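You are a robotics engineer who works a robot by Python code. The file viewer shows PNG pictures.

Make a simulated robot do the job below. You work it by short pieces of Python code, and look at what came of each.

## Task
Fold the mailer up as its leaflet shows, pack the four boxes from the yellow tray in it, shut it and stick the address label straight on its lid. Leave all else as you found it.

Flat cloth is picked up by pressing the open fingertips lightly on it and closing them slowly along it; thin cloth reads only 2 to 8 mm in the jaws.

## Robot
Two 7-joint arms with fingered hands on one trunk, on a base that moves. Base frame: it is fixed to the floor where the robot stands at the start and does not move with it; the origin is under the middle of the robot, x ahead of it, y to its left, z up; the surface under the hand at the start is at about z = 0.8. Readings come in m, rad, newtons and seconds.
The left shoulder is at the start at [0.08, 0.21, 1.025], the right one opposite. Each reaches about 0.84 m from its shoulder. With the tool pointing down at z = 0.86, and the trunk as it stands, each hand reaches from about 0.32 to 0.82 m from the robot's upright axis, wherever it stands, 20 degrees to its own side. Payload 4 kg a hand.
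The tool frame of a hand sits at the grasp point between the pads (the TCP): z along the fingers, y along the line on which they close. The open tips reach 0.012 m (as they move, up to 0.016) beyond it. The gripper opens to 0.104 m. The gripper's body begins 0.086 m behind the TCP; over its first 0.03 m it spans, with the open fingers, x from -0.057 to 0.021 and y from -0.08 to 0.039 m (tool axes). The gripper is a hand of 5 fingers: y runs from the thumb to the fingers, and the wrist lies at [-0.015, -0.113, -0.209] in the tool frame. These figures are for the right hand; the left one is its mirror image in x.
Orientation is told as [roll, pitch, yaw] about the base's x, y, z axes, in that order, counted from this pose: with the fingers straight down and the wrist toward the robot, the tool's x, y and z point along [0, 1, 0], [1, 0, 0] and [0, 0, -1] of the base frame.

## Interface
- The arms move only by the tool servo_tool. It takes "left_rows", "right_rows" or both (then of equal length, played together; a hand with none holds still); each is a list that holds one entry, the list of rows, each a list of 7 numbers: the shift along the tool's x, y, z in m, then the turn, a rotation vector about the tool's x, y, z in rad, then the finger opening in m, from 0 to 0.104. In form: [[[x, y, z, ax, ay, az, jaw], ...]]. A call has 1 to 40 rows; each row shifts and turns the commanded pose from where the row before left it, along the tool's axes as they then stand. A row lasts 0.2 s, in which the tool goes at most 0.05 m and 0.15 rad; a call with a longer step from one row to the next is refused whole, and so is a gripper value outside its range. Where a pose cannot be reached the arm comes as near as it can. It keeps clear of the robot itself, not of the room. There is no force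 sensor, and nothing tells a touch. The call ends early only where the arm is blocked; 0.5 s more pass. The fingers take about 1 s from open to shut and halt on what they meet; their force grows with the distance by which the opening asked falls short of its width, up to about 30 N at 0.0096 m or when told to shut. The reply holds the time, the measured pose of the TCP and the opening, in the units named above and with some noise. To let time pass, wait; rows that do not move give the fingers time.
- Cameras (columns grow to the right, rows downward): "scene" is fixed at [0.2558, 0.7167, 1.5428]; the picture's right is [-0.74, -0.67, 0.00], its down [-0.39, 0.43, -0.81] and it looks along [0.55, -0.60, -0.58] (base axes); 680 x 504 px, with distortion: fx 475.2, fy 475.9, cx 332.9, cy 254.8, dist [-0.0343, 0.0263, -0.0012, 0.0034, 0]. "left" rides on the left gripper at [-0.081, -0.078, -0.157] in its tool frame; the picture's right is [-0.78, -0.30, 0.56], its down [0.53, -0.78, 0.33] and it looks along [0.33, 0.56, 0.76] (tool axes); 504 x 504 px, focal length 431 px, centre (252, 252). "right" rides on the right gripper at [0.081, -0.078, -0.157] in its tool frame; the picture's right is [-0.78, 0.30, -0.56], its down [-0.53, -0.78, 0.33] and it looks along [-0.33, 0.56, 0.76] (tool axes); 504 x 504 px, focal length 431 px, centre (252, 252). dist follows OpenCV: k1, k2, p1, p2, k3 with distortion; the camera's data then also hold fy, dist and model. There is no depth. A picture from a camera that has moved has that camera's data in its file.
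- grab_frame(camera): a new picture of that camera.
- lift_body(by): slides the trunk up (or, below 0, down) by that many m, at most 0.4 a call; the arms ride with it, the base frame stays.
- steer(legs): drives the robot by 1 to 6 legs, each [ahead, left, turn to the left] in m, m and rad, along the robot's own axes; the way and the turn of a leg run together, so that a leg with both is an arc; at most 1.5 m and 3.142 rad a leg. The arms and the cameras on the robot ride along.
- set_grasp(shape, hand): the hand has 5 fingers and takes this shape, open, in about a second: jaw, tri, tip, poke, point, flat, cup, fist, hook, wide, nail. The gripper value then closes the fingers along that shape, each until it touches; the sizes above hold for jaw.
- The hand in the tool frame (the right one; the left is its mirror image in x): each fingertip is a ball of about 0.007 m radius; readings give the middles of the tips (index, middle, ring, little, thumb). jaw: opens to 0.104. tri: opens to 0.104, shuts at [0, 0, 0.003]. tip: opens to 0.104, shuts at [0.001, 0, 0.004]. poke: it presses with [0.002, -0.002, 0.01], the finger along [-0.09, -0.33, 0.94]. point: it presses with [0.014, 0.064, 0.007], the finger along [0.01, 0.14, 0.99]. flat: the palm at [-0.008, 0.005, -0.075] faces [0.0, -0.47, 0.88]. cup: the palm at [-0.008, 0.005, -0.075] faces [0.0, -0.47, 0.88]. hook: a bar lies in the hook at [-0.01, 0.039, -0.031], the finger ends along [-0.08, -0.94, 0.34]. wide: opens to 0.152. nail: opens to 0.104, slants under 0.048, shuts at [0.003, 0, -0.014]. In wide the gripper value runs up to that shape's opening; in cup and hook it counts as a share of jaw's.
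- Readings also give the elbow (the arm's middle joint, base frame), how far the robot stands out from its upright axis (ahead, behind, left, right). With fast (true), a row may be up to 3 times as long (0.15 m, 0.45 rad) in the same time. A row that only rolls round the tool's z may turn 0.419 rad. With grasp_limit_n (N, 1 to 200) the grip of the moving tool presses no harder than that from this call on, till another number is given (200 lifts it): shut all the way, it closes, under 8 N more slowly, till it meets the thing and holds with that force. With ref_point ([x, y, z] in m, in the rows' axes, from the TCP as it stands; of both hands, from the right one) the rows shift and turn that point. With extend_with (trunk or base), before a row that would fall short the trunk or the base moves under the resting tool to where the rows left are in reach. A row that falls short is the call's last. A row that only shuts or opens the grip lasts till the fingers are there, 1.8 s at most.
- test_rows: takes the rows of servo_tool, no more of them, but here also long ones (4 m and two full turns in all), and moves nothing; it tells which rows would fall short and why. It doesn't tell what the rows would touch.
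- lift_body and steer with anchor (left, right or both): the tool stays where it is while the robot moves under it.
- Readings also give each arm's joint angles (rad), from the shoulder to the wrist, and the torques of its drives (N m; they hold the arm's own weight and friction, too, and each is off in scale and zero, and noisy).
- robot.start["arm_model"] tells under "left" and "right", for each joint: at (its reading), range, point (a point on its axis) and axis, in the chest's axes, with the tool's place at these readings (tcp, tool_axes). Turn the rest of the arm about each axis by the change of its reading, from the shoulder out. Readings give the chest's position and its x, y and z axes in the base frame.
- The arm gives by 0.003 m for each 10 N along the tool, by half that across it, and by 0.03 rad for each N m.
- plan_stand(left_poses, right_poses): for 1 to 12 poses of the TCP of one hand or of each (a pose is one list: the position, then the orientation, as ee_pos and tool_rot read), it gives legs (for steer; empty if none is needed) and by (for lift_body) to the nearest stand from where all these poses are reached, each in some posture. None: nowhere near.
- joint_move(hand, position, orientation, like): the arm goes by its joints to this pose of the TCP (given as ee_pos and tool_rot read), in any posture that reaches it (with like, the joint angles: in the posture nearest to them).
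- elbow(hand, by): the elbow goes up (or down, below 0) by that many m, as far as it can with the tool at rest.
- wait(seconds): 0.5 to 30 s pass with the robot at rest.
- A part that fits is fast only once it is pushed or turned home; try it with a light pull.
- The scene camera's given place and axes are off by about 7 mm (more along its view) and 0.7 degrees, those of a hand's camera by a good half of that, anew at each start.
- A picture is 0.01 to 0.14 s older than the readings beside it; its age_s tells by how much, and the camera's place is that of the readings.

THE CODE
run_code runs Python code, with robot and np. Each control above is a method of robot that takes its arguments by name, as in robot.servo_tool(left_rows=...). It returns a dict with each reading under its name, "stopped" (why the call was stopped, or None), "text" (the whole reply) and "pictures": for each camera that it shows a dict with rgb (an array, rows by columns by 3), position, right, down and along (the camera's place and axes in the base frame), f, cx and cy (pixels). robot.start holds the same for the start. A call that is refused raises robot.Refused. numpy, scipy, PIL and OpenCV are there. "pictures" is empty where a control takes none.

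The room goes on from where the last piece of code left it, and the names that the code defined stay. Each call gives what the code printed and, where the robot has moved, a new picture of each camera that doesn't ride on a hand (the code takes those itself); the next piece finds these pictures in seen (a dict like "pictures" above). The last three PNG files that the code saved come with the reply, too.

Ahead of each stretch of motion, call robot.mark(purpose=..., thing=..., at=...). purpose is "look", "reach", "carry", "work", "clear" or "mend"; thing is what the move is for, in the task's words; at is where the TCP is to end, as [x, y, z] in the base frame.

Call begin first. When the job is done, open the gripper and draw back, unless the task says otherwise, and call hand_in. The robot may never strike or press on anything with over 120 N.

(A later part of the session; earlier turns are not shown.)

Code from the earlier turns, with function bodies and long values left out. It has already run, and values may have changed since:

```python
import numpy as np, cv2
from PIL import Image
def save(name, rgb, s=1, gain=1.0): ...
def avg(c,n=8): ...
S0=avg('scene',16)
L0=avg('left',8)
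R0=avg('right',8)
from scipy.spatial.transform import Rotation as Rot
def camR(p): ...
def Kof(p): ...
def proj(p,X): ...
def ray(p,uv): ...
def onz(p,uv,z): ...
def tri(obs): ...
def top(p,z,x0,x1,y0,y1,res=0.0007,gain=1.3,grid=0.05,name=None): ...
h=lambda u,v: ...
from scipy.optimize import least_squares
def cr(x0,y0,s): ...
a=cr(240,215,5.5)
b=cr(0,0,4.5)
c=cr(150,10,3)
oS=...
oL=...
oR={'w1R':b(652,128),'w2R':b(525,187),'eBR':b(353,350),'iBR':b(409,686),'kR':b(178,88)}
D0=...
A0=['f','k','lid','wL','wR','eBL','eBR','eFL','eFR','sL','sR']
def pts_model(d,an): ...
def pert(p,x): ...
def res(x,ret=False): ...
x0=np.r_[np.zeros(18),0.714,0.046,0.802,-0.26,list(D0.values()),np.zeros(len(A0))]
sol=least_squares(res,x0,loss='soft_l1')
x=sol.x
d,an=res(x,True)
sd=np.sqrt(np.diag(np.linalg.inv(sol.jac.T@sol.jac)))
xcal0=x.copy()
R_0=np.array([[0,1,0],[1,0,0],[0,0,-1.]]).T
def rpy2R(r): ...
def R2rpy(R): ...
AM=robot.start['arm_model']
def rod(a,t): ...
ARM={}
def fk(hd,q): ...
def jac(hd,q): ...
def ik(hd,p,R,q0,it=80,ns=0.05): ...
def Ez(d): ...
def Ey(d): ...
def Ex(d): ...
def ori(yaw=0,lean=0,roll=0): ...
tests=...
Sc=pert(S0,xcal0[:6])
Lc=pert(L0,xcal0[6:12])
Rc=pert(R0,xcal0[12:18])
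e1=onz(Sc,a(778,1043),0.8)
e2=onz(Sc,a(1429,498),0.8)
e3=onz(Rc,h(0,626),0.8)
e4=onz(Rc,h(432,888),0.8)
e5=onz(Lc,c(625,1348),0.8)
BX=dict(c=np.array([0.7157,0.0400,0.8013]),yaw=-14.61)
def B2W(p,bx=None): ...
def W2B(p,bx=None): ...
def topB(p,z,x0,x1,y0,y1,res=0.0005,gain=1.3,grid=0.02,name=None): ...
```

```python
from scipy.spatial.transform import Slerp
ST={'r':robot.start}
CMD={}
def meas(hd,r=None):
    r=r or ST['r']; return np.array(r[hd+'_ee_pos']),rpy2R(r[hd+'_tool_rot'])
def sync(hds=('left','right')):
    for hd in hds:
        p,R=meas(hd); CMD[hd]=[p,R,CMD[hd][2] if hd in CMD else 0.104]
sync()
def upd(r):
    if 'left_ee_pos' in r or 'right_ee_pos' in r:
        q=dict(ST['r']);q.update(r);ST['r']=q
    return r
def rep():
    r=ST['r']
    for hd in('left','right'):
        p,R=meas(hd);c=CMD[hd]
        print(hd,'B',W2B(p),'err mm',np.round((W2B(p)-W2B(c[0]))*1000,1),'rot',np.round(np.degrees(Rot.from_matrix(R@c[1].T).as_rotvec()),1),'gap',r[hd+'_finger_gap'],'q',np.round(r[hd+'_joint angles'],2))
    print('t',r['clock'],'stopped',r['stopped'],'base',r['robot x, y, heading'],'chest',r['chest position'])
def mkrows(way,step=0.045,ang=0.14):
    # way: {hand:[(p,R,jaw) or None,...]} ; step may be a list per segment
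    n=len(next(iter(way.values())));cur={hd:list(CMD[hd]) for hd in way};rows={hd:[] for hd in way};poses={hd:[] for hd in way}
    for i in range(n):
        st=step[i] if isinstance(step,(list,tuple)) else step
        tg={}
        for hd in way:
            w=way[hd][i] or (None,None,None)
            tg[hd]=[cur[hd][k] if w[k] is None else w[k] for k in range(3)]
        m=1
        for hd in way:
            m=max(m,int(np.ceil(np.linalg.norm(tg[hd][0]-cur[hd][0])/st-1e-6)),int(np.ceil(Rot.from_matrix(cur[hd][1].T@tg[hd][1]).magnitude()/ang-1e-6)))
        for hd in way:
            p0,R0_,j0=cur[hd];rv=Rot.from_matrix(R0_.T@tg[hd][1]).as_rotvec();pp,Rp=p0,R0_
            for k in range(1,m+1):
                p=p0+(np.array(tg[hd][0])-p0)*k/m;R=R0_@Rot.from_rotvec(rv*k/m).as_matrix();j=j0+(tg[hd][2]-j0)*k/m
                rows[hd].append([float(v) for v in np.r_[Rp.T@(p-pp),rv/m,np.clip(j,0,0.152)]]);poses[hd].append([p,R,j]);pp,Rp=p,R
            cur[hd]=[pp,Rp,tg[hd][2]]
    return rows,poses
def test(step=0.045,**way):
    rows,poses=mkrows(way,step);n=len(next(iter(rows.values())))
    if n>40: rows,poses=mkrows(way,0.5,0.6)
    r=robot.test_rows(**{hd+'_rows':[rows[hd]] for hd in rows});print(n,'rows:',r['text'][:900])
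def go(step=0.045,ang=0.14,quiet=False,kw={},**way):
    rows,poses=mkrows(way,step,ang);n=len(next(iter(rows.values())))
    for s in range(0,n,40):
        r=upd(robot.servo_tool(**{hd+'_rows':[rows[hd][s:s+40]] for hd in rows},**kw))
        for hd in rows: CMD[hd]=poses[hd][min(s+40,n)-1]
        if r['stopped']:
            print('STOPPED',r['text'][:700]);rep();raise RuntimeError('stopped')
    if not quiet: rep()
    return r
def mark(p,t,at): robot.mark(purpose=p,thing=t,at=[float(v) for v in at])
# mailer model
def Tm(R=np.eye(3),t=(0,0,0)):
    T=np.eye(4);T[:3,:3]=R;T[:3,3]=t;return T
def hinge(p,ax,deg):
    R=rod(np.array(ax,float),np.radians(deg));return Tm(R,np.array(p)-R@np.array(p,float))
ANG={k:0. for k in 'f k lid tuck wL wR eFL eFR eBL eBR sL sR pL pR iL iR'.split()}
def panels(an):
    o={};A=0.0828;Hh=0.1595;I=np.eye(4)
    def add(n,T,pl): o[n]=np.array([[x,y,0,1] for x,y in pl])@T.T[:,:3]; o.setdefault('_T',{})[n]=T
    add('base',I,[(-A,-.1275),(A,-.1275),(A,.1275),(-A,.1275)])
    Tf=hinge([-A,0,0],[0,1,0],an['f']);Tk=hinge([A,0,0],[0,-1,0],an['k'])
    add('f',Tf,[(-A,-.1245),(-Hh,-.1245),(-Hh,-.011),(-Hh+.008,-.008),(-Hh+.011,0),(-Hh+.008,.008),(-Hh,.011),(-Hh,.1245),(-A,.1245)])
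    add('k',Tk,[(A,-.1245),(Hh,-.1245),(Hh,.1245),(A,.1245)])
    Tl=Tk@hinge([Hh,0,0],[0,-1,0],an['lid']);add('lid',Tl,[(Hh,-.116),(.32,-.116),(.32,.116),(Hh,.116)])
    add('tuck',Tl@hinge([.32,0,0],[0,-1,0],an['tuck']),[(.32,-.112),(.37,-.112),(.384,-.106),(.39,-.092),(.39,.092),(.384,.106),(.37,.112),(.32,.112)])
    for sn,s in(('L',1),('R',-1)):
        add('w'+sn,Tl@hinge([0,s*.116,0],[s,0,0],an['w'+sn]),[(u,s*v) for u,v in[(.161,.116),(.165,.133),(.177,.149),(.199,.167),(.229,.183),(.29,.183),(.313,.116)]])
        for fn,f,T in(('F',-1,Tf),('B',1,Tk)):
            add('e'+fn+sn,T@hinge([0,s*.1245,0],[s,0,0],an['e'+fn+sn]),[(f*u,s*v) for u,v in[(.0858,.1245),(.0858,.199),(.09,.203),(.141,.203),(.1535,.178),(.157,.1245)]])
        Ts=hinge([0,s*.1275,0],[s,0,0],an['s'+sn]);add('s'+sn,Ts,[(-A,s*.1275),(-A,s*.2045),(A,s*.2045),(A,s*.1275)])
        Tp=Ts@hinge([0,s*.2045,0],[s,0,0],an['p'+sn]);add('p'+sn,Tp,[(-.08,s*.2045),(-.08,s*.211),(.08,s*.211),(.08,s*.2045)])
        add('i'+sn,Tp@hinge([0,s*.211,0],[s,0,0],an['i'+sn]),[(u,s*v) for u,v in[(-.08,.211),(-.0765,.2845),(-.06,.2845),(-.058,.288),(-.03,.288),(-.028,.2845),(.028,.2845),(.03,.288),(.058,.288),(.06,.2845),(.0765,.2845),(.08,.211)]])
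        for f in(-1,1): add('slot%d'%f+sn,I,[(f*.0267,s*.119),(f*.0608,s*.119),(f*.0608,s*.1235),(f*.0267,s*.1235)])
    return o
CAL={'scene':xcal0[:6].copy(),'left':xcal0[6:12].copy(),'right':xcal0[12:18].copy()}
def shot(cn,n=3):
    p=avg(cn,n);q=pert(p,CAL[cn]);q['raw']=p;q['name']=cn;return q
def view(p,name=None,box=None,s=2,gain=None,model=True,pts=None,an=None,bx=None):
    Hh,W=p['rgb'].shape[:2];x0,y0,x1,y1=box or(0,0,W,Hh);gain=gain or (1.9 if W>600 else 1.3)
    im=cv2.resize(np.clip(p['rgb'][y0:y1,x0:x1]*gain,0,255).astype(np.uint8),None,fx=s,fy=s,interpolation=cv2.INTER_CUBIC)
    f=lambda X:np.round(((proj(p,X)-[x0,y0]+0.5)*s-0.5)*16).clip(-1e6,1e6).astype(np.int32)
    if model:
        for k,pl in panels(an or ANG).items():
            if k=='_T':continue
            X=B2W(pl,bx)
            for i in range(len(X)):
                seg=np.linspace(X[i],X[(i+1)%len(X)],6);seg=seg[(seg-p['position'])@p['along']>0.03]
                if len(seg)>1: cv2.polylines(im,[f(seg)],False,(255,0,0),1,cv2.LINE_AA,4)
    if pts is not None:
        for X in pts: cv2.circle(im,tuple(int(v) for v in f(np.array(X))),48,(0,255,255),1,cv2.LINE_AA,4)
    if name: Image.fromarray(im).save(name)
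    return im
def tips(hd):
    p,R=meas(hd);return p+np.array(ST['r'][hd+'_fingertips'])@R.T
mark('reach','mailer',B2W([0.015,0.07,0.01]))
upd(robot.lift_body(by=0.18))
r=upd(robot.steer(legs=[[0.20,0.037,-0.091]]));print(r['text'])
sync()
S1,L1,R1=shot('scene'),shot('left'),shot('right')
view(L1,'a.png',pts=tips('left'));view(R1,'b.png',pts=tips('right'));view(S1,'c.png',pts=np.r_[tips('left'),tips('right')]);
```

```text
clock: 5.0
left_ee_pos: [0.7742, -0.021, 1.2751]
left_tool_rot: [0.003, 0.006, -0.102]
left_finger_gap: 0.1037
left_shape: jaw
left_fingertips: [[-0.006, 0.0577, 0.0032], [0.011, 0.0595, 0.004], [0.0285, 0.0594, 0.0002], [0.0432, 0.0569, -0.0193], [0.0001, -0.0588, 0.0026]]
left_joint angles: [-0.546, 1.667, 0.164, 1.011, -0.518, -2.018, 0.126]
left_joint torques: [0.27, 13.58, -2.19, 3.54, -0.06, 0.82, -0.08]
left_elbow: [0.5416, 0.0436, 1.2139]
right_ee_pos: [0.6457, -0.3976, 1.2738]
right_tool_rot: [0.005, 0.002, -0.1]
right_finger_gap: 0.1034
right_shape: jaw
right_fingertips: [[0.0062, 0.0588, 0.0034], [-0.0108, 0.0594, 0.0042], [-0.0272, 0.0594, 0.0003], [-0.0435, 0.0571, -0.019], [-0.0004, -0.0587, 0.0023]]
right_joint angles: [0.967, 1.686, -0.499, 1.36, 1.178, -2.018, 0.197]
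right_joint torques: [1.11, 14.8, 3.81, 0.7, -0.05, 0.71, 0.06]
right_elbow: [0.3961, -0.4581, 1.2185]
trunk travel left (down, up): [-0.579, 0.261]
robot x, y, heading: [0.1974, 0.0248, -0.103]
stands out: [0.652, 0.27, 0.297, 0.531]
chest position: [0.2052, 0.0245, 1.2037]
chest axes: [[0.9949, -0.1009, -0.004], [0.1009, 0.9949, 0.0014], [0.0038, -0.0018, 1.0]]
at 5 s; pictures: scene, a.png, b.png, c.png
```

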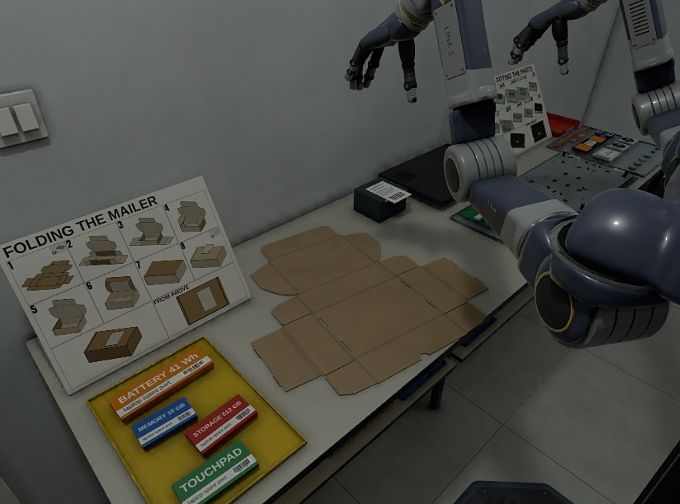

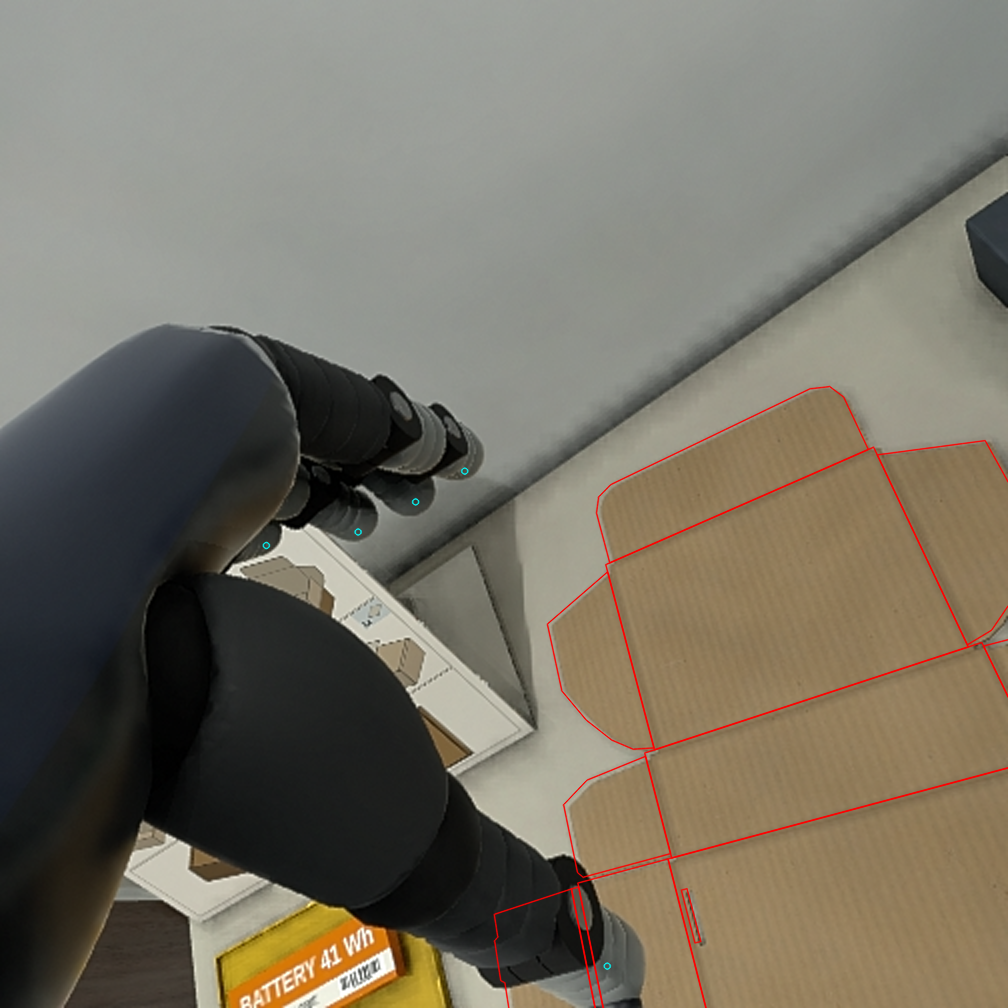

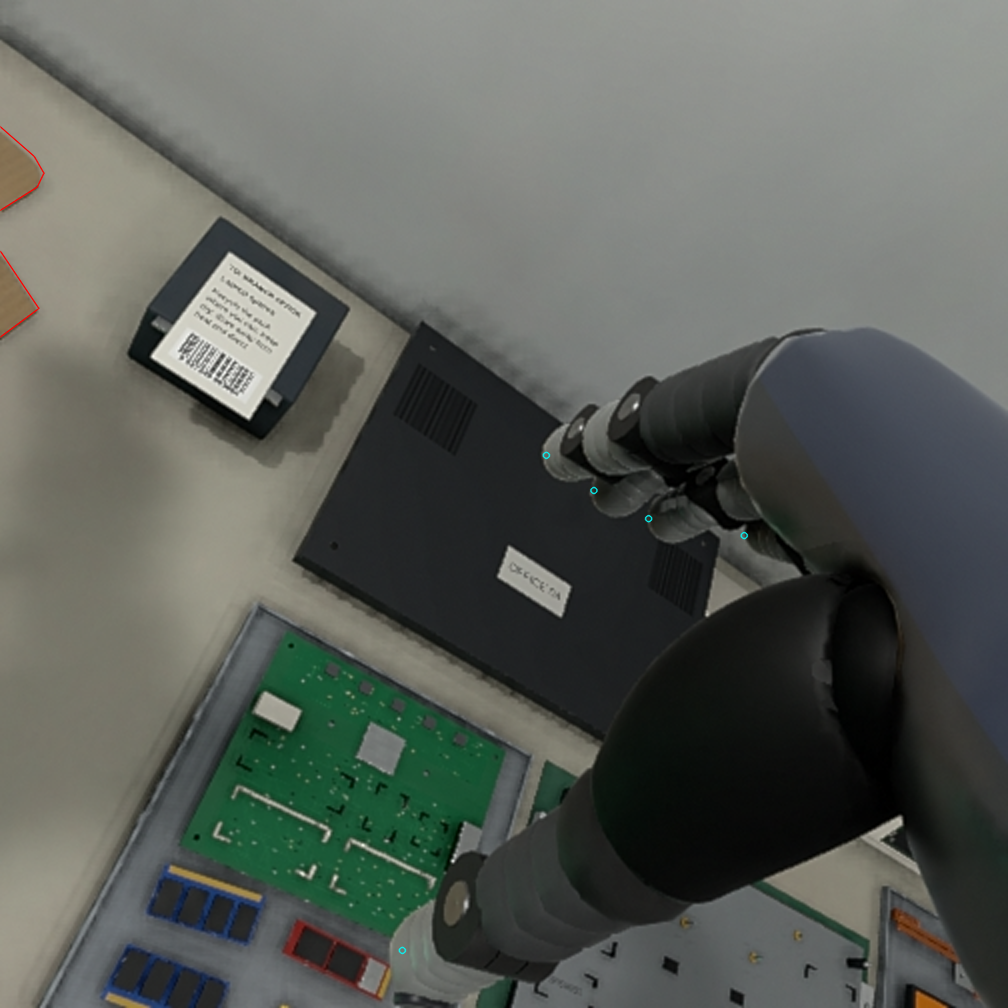

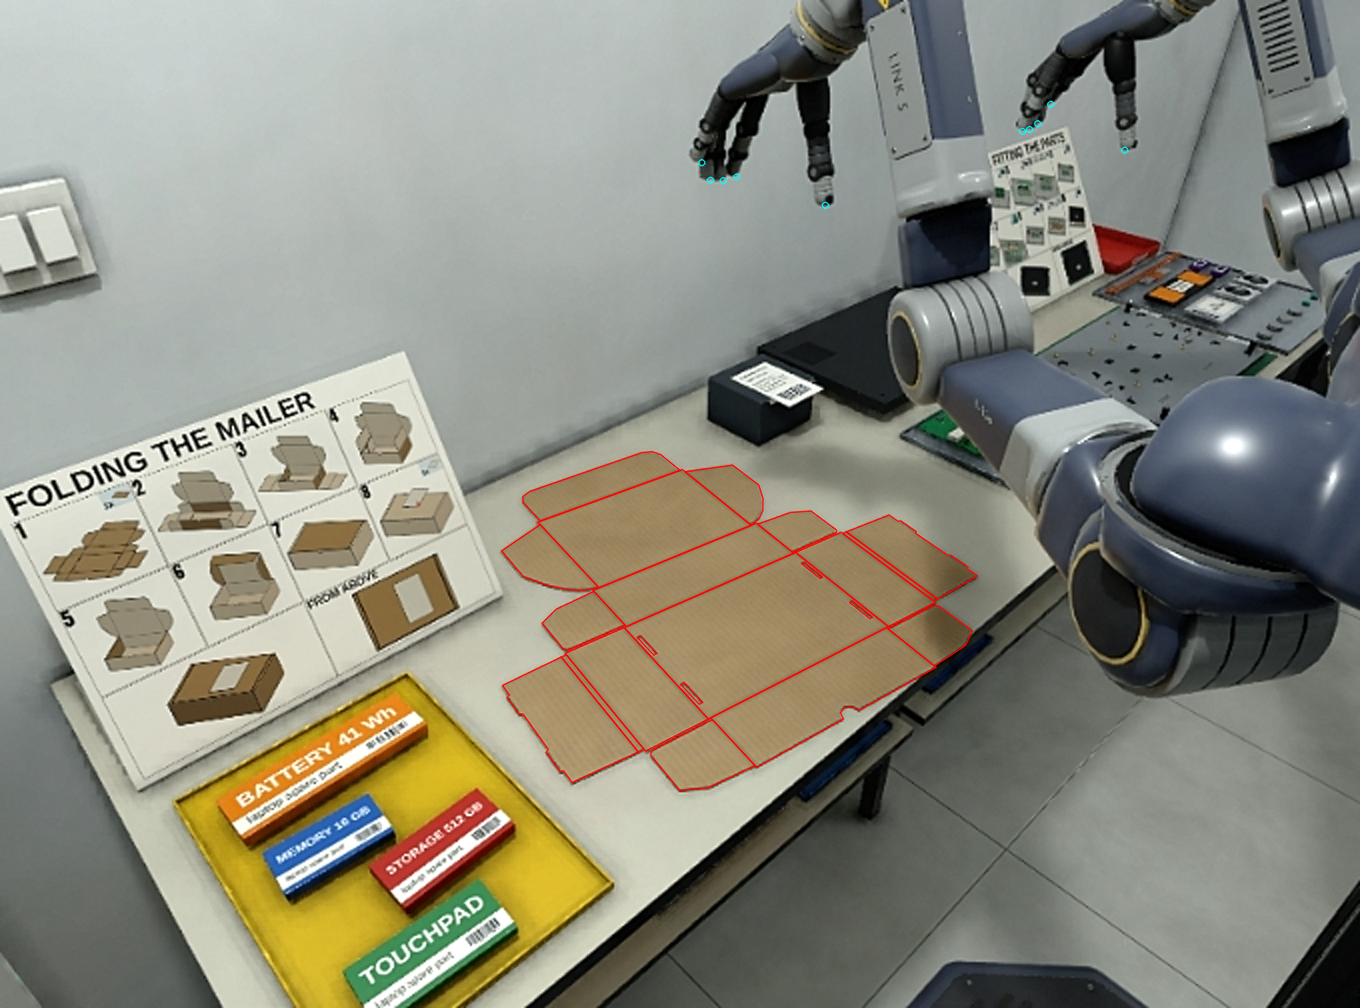

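```python
def oB(yaw=0,lean=0,roll=0): return ori(yaw+BX['yaw'],lean,roll)
VIEWS=[dict(p=S0,n='scene'),dict(p=L0,n='left'),dict(p=R0,n='right'),dict(p=L1['raw'],n='left'),dict(p=R1['raw'],n='right')]
wl=[(B2W([-0.01,0.07,0.25]),oB(-45),0.104),(B2W([-0.005,0.055,0.06]),oB(-90),0.104)]
wr=[(B2W([-0.08,-0.28,0.28]),oB(35,5),0.104),(B2W([-0.13,-0.22,0.16]),oB(45,20),0.104)]
test(left=wl,right=wr)
mark('reach','mailer',wl[1][0])
go(left=wl[:1],right=wr[:1])
L2,R2=shot('left'),shot('right')
go(left=wl[1:],right=wr[1:])
L3,R3,S3=shot('left'),shot('right'),shot('scene')
for p in(L2,R2,L3,R3):VIEWS.append(dict(p=p['raw'],n=p['name']))
Image.fromarray(np.hstack([view(L2,s=1.5),view(R2,s=1.5)])).save('a.png');Image.fromarray(np.hstack([view(L3,s=1.5,pts=tips('left')),view(R3,s=1.5,pts=tips('right'))])).save('b.png');view(S3,'c.png',pts=np.r_[tips('left'),tips('right')]);
```

```text
13 rows: every row is in reach
left fingertips at the last pose, as now bent (base frame): [[0.704, 0.04, 0.859], [0.72, 0.035, 0.858], [0.736, 0.03, 0.862], [0.751, 0.029, 0.881], [0.739, 0.152, 0.859]]
right fingertips at the last pose, as now bent (base frame): [[0.577, -0.108, 0.978], [0.587, -0.122, 0.978], [0.594, -0.137, 0.981], [0.595, -0.155, 0.999], [0.485, -0.169, 0.939]]
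left B [-0.0097  0.0697  0.25  ] err mm [ 0.3 -0.3  0. ] rot [-0.2 -0.1  0.1] gap 0.1037 q [-0.69  1.41  1.21  1.65 -0.72 -2.02 -1.55]
right B [-0.0802 -0.2826  0.2784] err mm [-0.2 -2.6 -1.6] rot [-0.3  0.1  0. ] gap 0.1036 q [ 1.23  1.24 -0.97  2.27  1.35 -1.58  0.4 ]
t 7.6 stopped None base [0.1973, 0.0248, -0.103] chest [0.2045, 0.0254, 1.2042]
left B [-0.0076  0.0545  0.0608] err mm [-2.6 -0.5  0.8] rot [-0.3 -0.1 -0. ] gap 0.1037 q [-0.55  1.31  1.69  1.15 -0.92 -1.83 -2.35]
right B [-0.1318 -0.2191  0.1607] err mm [-1.8  0.9  0.7] rot [0.1 0.1 0.1] gap 0.1036 q [ 1.86  0.89 -2.02  2.47  0.79 -0.86  0.04]
t 10.0 stopped None base [0.1974, 0.0248, -0.103] chest [0.2041, 0.0258, 1.2043]
at 10 s; pictures: scene, a.png, b.png, c.png
```

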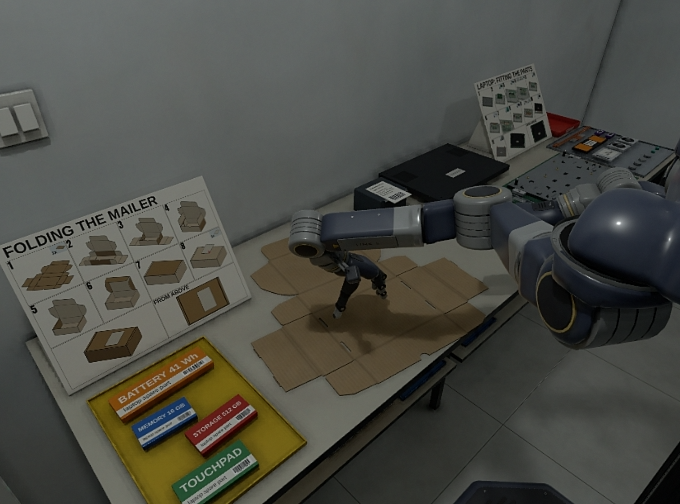

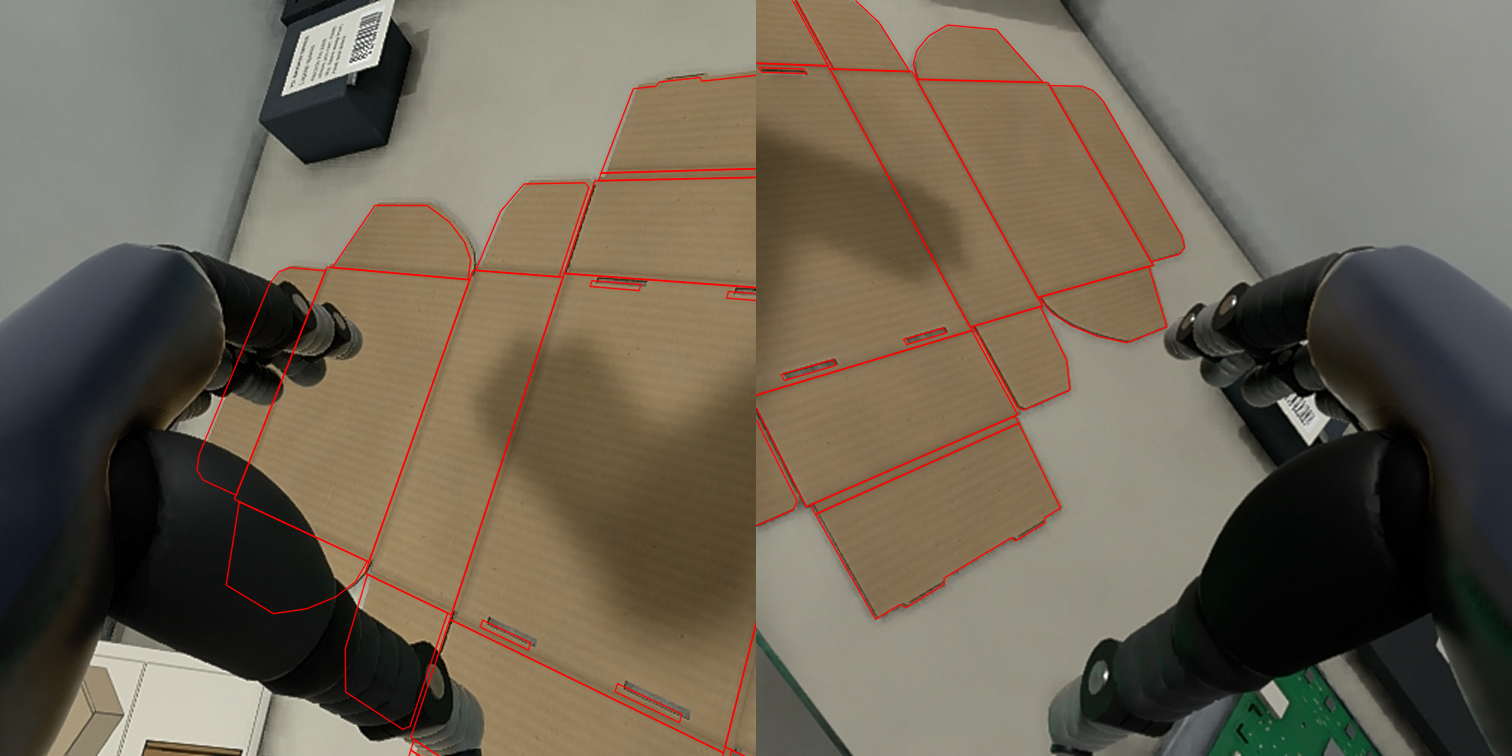

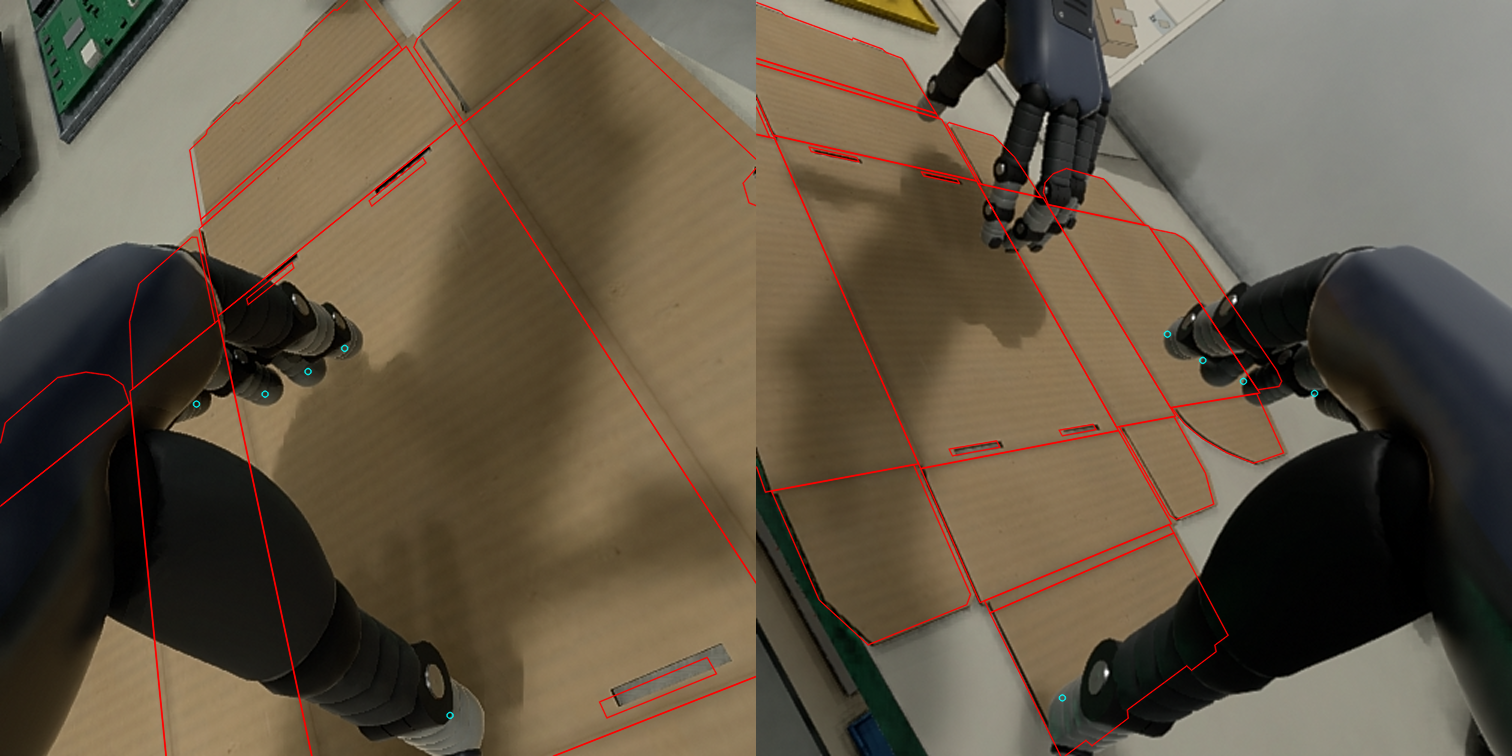

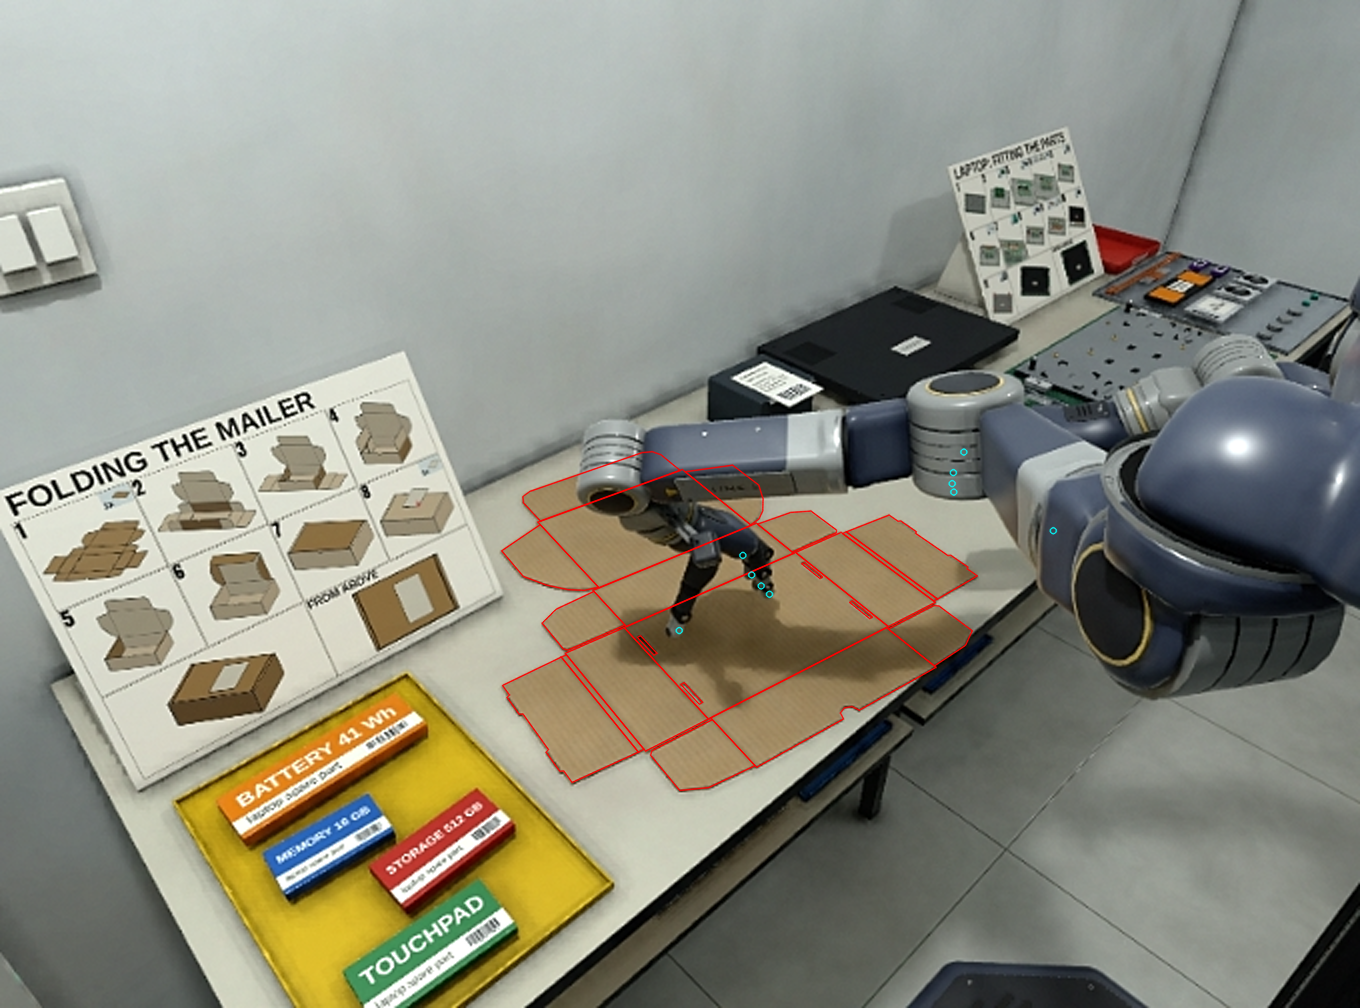

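```python
from scipy.ndimage import map_coordinates, gaussian_filter1d
hm=np.zeros((504,504),np.uint8)
cv2.fillPoly(hm,[np.int32([[0,200],[80,155],[135,158],[200,182],[248,215],[245,245],[220,265],[195,278],[160,290],[215,330],[235,385],[300,420],[330,460],[335,504],[270,504],[170,465],[85,425],[45,504],[0,504]])],1)
HM={'left':hm>0,'right':hm[:,::-1]>0}
def feats(an):
    pn=panels(an);out=[]
    names=[k for k in pn if k!='_T']
    flat=panels({k:0. for k in an})
    for k in names:
        P_=pn[k];F=flat[k];cen=P_.mean(0)
        for i in range(len(P_)):
            j=(i+1)%len(P_);L=np.linalg.norm(P_[j]-P_[i])
            if L<0.012:continue
            n=max(2,int(L/0.008))
            for t in (np.arange(n)+0.5)/n:
                if min(t,1-t)*L<0.004:continue
                f=F[i]+t*(F[j]-F[i]);d=(F[j]-F[i])/L;nn=np.array([-d[1],d[0],0]);
                if nn@(f-F.mean(0))<0:nn=-nn
                def inside(x): return any(cv2.pointPolygonTest(flat[m][:,:2].astype(np.float32),(float(x[0]),float(x[1])),False)>=0 for m in names if not m.startswith('slot'))
                if k.startswith('slot'): kind='edge';nn=-nn
                elif inside(f+nn*0.001): kind='crease'
                elif inside(f+nn*0.006): continue
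                else: kind='edge'
                if kind=='crease' and (k in('base','pL','pR') or (k=='lid' and abs(d[0])>0.5)):continue
                out.append((k,kind,f,d,nn))
    return out
FE=feats(ANG)
def featpts(an,bx):
    T=panels(an)['_T'];Rz=Ez(bx['yaw'])
    X=np.array([T[k][:3,:3]@f+T[k][:3,3] for k,_,f,d,n in FE]);D=np.array([T[k][:3,:3]@d for k,_,f,d,n in FE]);N=np.array([T[k][:3,:3]@n for k,_,f,d,n in FE])
    return bx['c']+X@Rz.T,D@Rz.T,N@Rz.T
def measure(p,cn,an,bx,rng=6,mask=None):
    X,D,N=featpts(an,bx);uv=proj(p,X);t=proj(p,X+D*0.002)-uv;t/=np.linalg.norm(t,axis=1)[:,None]+1e-9
    n=np.stack([-t[:,1],t[:,0]],1);n*=np.sign(((proj(p,X+N*0.002)-uv)*n).sum(1))[:,None]
    im=p['rgb'];lum=im.mean(2);ch=(im[...,0]-im[...,2])/(im.sum(2)+10);Hh,W=lum.shape
    s=np.arange(-rng-3,rng+3.01,0.25);out=[]
    for i,(k,kind,*_) in enumerate(FE):
        u,v=uv[i]
        if (X[i]-p['position'])@p['along']<0.05 or not(8<u<W-8 and 8<v<Hh-8):continue
        if cn in HM and HM[cn][int(v),int(u)]:continue
        if mask is not None and mask(u,v):continue
        G=uv[i]+s[:,None,None]*n[i]+np.arange(-3,4)[None,:,None]*t[i]
        Lp=map_coordinates(lum,[G[...,1],G[...,0]],order=1,mode='nearest').mean(1);C=map_coordinates(ch,[G[...,1],G[...,0]],order=1,mode='nearest').mean(1)
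        ok=np.abs(s)<=rng
        if kind=='edge':
            g=-gaussian_filter1d(C,3,order=1);j=np.argmax(np.where(ok,g,-9))
            if C[max(j-10,0)]<0.12 or C[min(j+10,len(s)-1)]>C[max(j-10,0)]-0.06 or abs(s[j])>=rng:continue
            # dark cut face: take its board-side flank
            l0=Lp[max(j-12,0)];lm=Lp[max(j-8,0):j+5].min();pos=s[j]
            if lm<0.8*l0:
                jm=max(j-8,0)+np.argmin(Lp[max(j-8,0):j+5]);pos=s[jm]-0.5
            out.append((i,uv[i]+pos*n[i],n[i],1.0))
        else:
            if C[ok].min()<0.11:continue
            g=gaussian_filter1d(np.log(Lp+1),6,order=2);j=np.argmax(np.where(ok,g,-9))
            if g[j]<0.0004 or abs(s[j])>=rng:continue
            out.append((i,uv[i]+s[j]*n[i],n[i],0.8))
    return out
def calib(rng):
    global CAL
    order=['scene','left','right'];nv=len(VIEWS)
    ms=[measure(pert(pert(v['p'],CAL[v['n']]),v.get('d',np.zeros(6))),v['n'],ANG,BX,rng if v['n']!='scene' else 2) for v in VIEWS]
    X0,_,_=featpts(ANG,dict(c=np.zeros(3),yaw=0))
    def rs(x):
        X=x[18:21]+(X0*x[22])@Ez(x[21]).T;r=[]
        for iv,(v,m) in enumerate(zip(VIEWS,ms)):
            o=order.index(v['n']);dv=x[23+6*iv:29+6*iv];q=pert(pert(v['p'],x[6*o:6*o+6]),dv)
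            if m:
                e=((proj(q,X[[k[0] for k in m]])-np.array([k[1] for k in m]))*np.array([k[2] for k in m])).sum(1)*np.array([k[3] for k in m])
                r+=list(np.sign(e)*np.sqrt(np.log1p((e/0.6)**2))*0.6)
            r+=list(dv/np.r_[[0.0004]*3,[0.0015]*3]*(1 if v['n']!='scene' else 100))
        for o in range(3): s=1 if o==0 else 0.55;r+=list(x[6*o:6*o+3]/(0.005*s))+list(x[6*o+3:6*o+6]/(0.008*s))
        return np.r_[r,(x[22]-1)/0.01]
    x0=np.r_[CAL['scene'],CAL['left'],CAL['right'],BX['c'],BX['yaw'],1.0,np.concatenate([v.get('d',np.zeros(6)) for v in VIEWS])]
    so=least_squares(rs,x0,x_scale='jac',max_nfev=30);x=so.x
    for o,nm in enumerate(order):CAL[nm]=x[6*o:6*o+6]
    BX['c']=x[18:21];BX['yaw']=x[21]
    for iv,v in enumerate(VIEWS):v['d']=x[23+6*iv:29+6*iv]
    print([len(m) for m in ms],BX,x[22],np.sqrt(np.mean(so.fun**2)))
    return so
for rng in(9,5,3,3): so=calib(rng)
print(CAL);print(np.array([v['d'] for v in VIEWS])*1000)
print('sd',np.sqrt(np.diag(np.linalg.inv(so.jac.T@so.jac)))[:23])
def recal(p):
    q=pert(p['raw'],CAL[p['name']]);q['raw']=p['raw'];q['name']=p['name'];return q
Image.fromarray(np.hstack([view(recal(L3),s=1.5,pts=tips('left')),view(recal(R3),s=1.5,pts=np.r_[tips('left'),tips('right')])])).save('b.png')
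view(recal(R3),'a.png',box=(90,0,270,190),s=6,model=False,pts=tips('left'));
```

```text
[592, 401, 82, 275, 8, 267, 400, 125, 348] {'c': array([0.7123, 0.0415, 0.8025]), 'yaw': np.float64(-14.491363733856772)} 0.9905975752176768 0.3885583722033703
[591, 406, 80, 273, 11, 278, 397, 151, 338] {'c': array([0.7122, 0.0415, 0.8025]), 'yaw': np.float64(-14.48193137347295)} 0.9910163194195951 0.363639430691189
[589, 410, 80, 275, 11, 283, 400, 133, 333] {'c': array([0.7123, 0.0414, 0.8026]), 'yaw': np.float64(-14.475236163242137)} 0.9906426353483239 0.30403117512421357
[591, 410, 80, 274, 11, 283, 400, 132, 336] {'c': array([0.7122, 0.0414, 0.8024]), 'yaw': np.float64(-14.470798355355234)} 0.9907856287971698 0.30297339508878707
{'scene': array([ 0.0034,  0.0012,  0.0046, -0.0016, -0.0085,  0.0014]), 'left': array([ 0.0013,  0.0006,  0.0023, -0.0015, -0.0036,  0.0048]), 'right': array([-0.0034,  0.001 ,  0.0005, -0.0025,  0.0094, -0.0003])}
[[ 0.      0.      0.     -0.     -0.      0.    ]
 [ 0.1834 -0.0816 -0.3097 -0.2412 -1.8246  0.8964]
 [ 0.0153  0.0993 -0.0004  0.2525  0.0898  0.3481]
 [ 0.0029 -0.0512  0.4684  0.1373  0.9269 -0.056 ]
 [ 0.0483  0.1002  0.0504  1.0193 -0.7027  0.3382]
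 [-0.1364  0.066  -0.2133 -0.1823 -0.3491 -0.246 ]
 [ 0.038   0.3861 -0.2353 -0.1159  0.0938 -0.5218]
 [-0.023   0.0803  0.1033  0.1141  0.8242 -0.0385]
 [-0.1737 -0.5644  0.1955 -1.4463  1.6101 -0.1937]]
sd [0.0024 0.0024 0.0022 0.0018 0.0021 0.0016 0.001  0.0009 0.0012 0.0015 0.0014 0.0017 0.0013 0.001  0.0011 0.0017 0.0014 0.0015 0.0005 0.0005 0.0016 0.1132
 0.0017]
at 10 s; pictures: b.png, a.png
```

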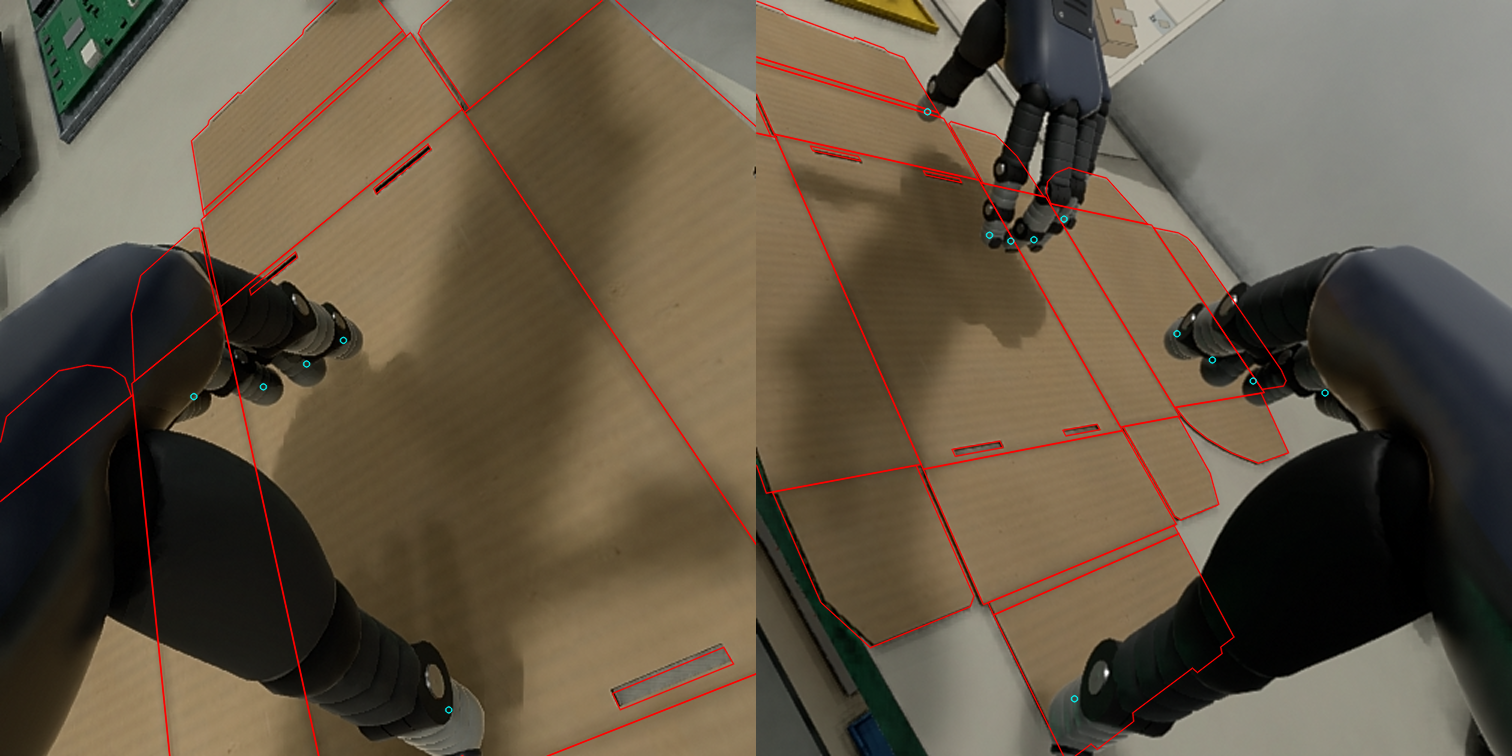

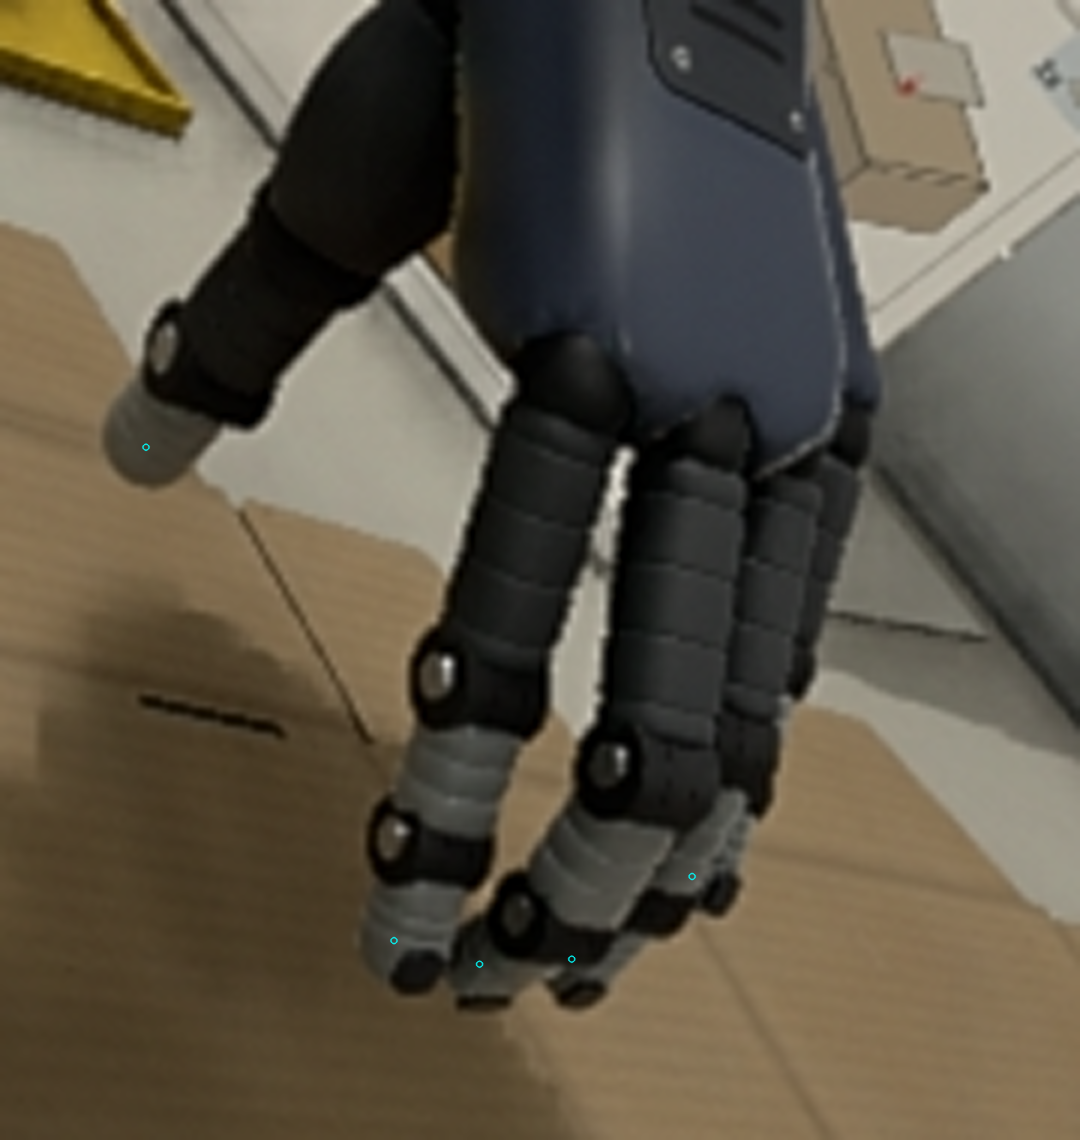

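```python
SC=0.992
_pan=panels
def panels(an):
    o=_pan(an)
    for k in o:
        if k!='_T':o[k]=o[k]*SC
    return o
_fp=featpts
def featpts(an,bx):
    X,D,N=_fp(an,bx);return bx['c']+(X-bx['c'])*SC,D,N
BX['c']=np.array([0.7123,0.0414,0.8018]);BX['yaw']=-14.47
def tq(hd): return np.array(ST['r'][hd+'_joint torques'])
def force(hd,t0):
    r=ST['r'];J=jac(hd,r[hd+'_joint angles']);Rc_=np.array(r['chest axes']).T
    F=np.linalg.lstsq(J[:3].T,-(tq(hd)-t0),rcond=None)[0];return Ez(-BX['yaw'])@Rc_@F
mark('reach','mailer',B2W([-0.005,0.055,0.008]))
go(left=[(B2W([-0.005,0.055,0.025]),oB(-90),None),(B2W([-0.005,0.055,0.014]),None,None)],step=[0.03,0.008])
t0=tq('left');print(ST['r']['left_fingertips'],t0)
go(left=[(B2W([-0.005,0.055,0.008]),None,None)],step=0.003)
print(ST['r']['left_fingertips'],tq('left'),force('left',t0));print(W2B(tips('left')))
```

```text
left B [-0.0063  0.0554  0.0142] err mm [-1.3  0.4  0.2] rot [-0.3 -0.1 -0.2] gap 0.1037 q [-0.52  1.22  1.72  1.08 -0.86 -1.75 -2.37]
right B [-0.1286 -0.2192  0.1602] err mm [-1.7  1.   0.7] rot [0.  0.2 0.1] gap 0.1036 q [ 1.86  0.89 -2.02  2.47  0.79 -0.86  0.04]
t 11.2 stopped None base [0.1974, 0.0248, -0.103] chest [0.2042, 0.0258, 1.2043]
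[[-0.006, 0.0577, 0.0032], [0.011, 0.0595, 0.004], [0.0285, 0.0594, 0.0002], [0.0432, 0.0569, -0.0193], [0.0001, -0.0588, 0.0026]] [ 0.94 12.1  -4.01  1.71  0.7  -0.52 -0.13]
left B [-0.0045  0.055   0.0113] err mm [0.5 0.  3.3] rot [-0.8 -0.1 -0. ] gap 0.1031 q [-0.52  1.24  1.74  1.07 -0.88 -1.74 -2.38]
right B [-0.1292 -0.219   0.1602] err mm [-2.3  1.2  0.7] rot [0.  0.2 0.1] gap 0.1036 q [ 1.85  0.89 -2.    2.48  0.8  -0.87  0.04]
t 12.0 stopped None base [0.1974, 0.0248, -0.103] chest [0.203, 0.025, 1.2015]
[[-0.006, 0.0577, 0.0032], [0.0109, 0.0589, 0.003], [0.0285, 0.0594, 0.0002], [0.0432, 0.0569, -0.0193], [0.0001, -0.0588, 0.0026]] [-0.13  8.88 -3.33  0.37  0.11  0.49 -0.07] [-1.9589  1.8375  9.7822]
[[-0.0105 -0.0027  0.0089]
 [ 0.0064 -0.0039  0.0092]
 [ 0.024  -0.0044  0.0121]
 [ 0.0386 -0.0016  0.0316]
 [-0.0043  0.1138  0.0079]]
at 12 s; pictures: scene
```

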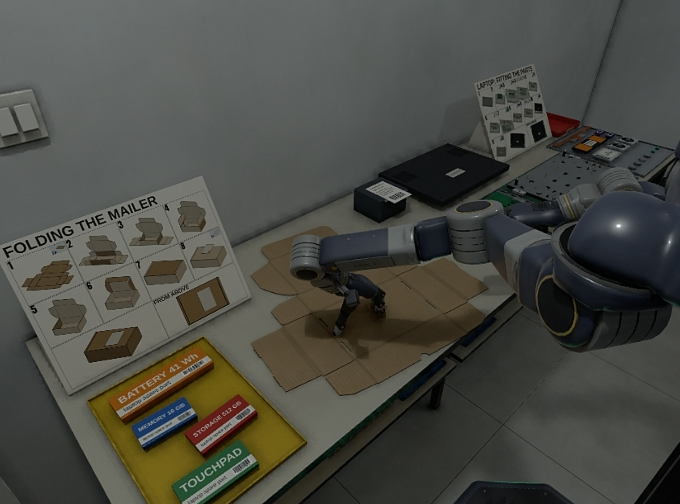

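```python
Sc=pert(S0,CAL['scene']);Rc=pert(R0,CAL['right']);Lc=pert(L0,CAL['left'])
E=np.array([onz(Sc,a(778,1043),0.8),onz(Sc,a(1429,498),0.8),onz(Rc,h(0,626),0.8),onz(Rc,h(432,888),0.8),onz(Lc,c(625,1348),0.8)])
EDGE=np.polyfit(E[:,1],E[:,0],1);print(EDGE,np.degrees(np.arctan(EDGE[0])))
def fitpose(ps,free=(),rngs=(8,4,2.5),pose=True,masks=None,prior=None):
    for rng in rngs:
        ms=[measure(p,p['name'],ANG,BX,rng if p['name']!='scene' else max(2,rng*0.6),None if masks is None else masks[i]) for i,p in enumerate(ps)]
        def un(x): 
            an=dict(ANG);an.update(zip(free,x[3:]));return an,dict(c=np.r_[x[:2],BX['c'][2]],yaw=x[2])
        x0=np.r_[BX['c'][:2],BX['yaw'],[ANG[k] for k in free]]
        def rs(x):
            X,_,_=featpts(*un(x));r=[]
            for p,m in zip(ps,ms):
                if m:
                    e=((proj(p,X[[k[0] for k in m]])-np.array([k[1] for k in m]))*np.array([k[2] for k in m])).sum(1)
                    r+=list(np.sign(e)*np.sqrt(np.log1p((e/(0.25*rng))**2)))
            return np.r_[r,(x[:3]-x0[:3])/(np.array([0.02,0.02,5]) if pose else 1e-5),(x[3:]-x0[3:])/20]
        so=least_squares(rs,x0,x_scale=np.r_[0.001,0.001,0.3,np.ones(len(free))],max_nfev=25)
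        an,bx=un(so.x);ANG.update(an);BX.update(bx)
    print('fit',[len(m) for m in ms],BX,{k:round(float(ANG[k]),1) for k in free},'rms',round(float(np.sqrt(np.mean(so.fun**2))),2))
yawT=-5.3;yc=-0.012
cT=np.array([np.polyval(EDGE,yc)+0.125,yc,0.8018]);BT=dict(c=cT,yaw=yawT);print(cT)
pB=W2B(CMD['left'][0])
wl=[(B2W(pB,BT),ori(-90+yawT),None)]
wr=[(B2W([-0.13,-0.22,0.16],BT)+[0.02,0,0],ori(55+yawT,20),None)]
test(left=wl,right=wr)
mark('work','mailer',wl[0][0])
go(left=wl,right=wr,step=0.012,ang=0.05)
BX.update(BT)
S4,L4,R4=shot('scene'),shot('left'),shot('right')
view(S4,'a.png',box=(200,180,560,460),s=4);Image.fromarray(np.hstack([view(L4,s=1.5),view(R4,s=1.5)])).save('b.png')
```

```text
[0.0863 0.5347] 4.93004774371632
[ 0.6587 -0.012   0.8018]
3 rows: every row is in reach
left fingertips at the last pose, as now bent (base frame): [[0.647, -0.014, 0.807], [0.664, -0.016, 0.807], [0.681, -0.019, 0.81], [0.696, -0.017, 0.829], [0.664, 0.102, 0.808]]
right fingertips at the last pose, as now bent (base frame): [[0.558, -0.174, 0.979], [0.572, -0.184, 0.978], [0.584, -0.196, 0.982], [0.59, -0.212, 0.999], [0.491, -0.262, 0.94]]
left B [-0.0523 -0.0117  0.0121] err mm [-0.1 -0.   4.1] rot [-0.7 -0.1  0.4] gap 0.104 q [-0.84  1.25  1.88  1.43 -0.78 -1.67 -2.31]
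right B [-0.1149 -0.2985  0.1595] err mm [-2.4 -0.5 -0.5] rot [ 0.1 -0.1  0.1] gap 0.1036 q [ 1.84  1.32 -1.82  2.14  2.   -0.77 -0.99]
t 13.9 stopped None base [0.1973, 0.0248, -0.103] chest [0.2034, 0.0241, 1.2035]
at 14 s; pictures: scene, a.png, b.png
```

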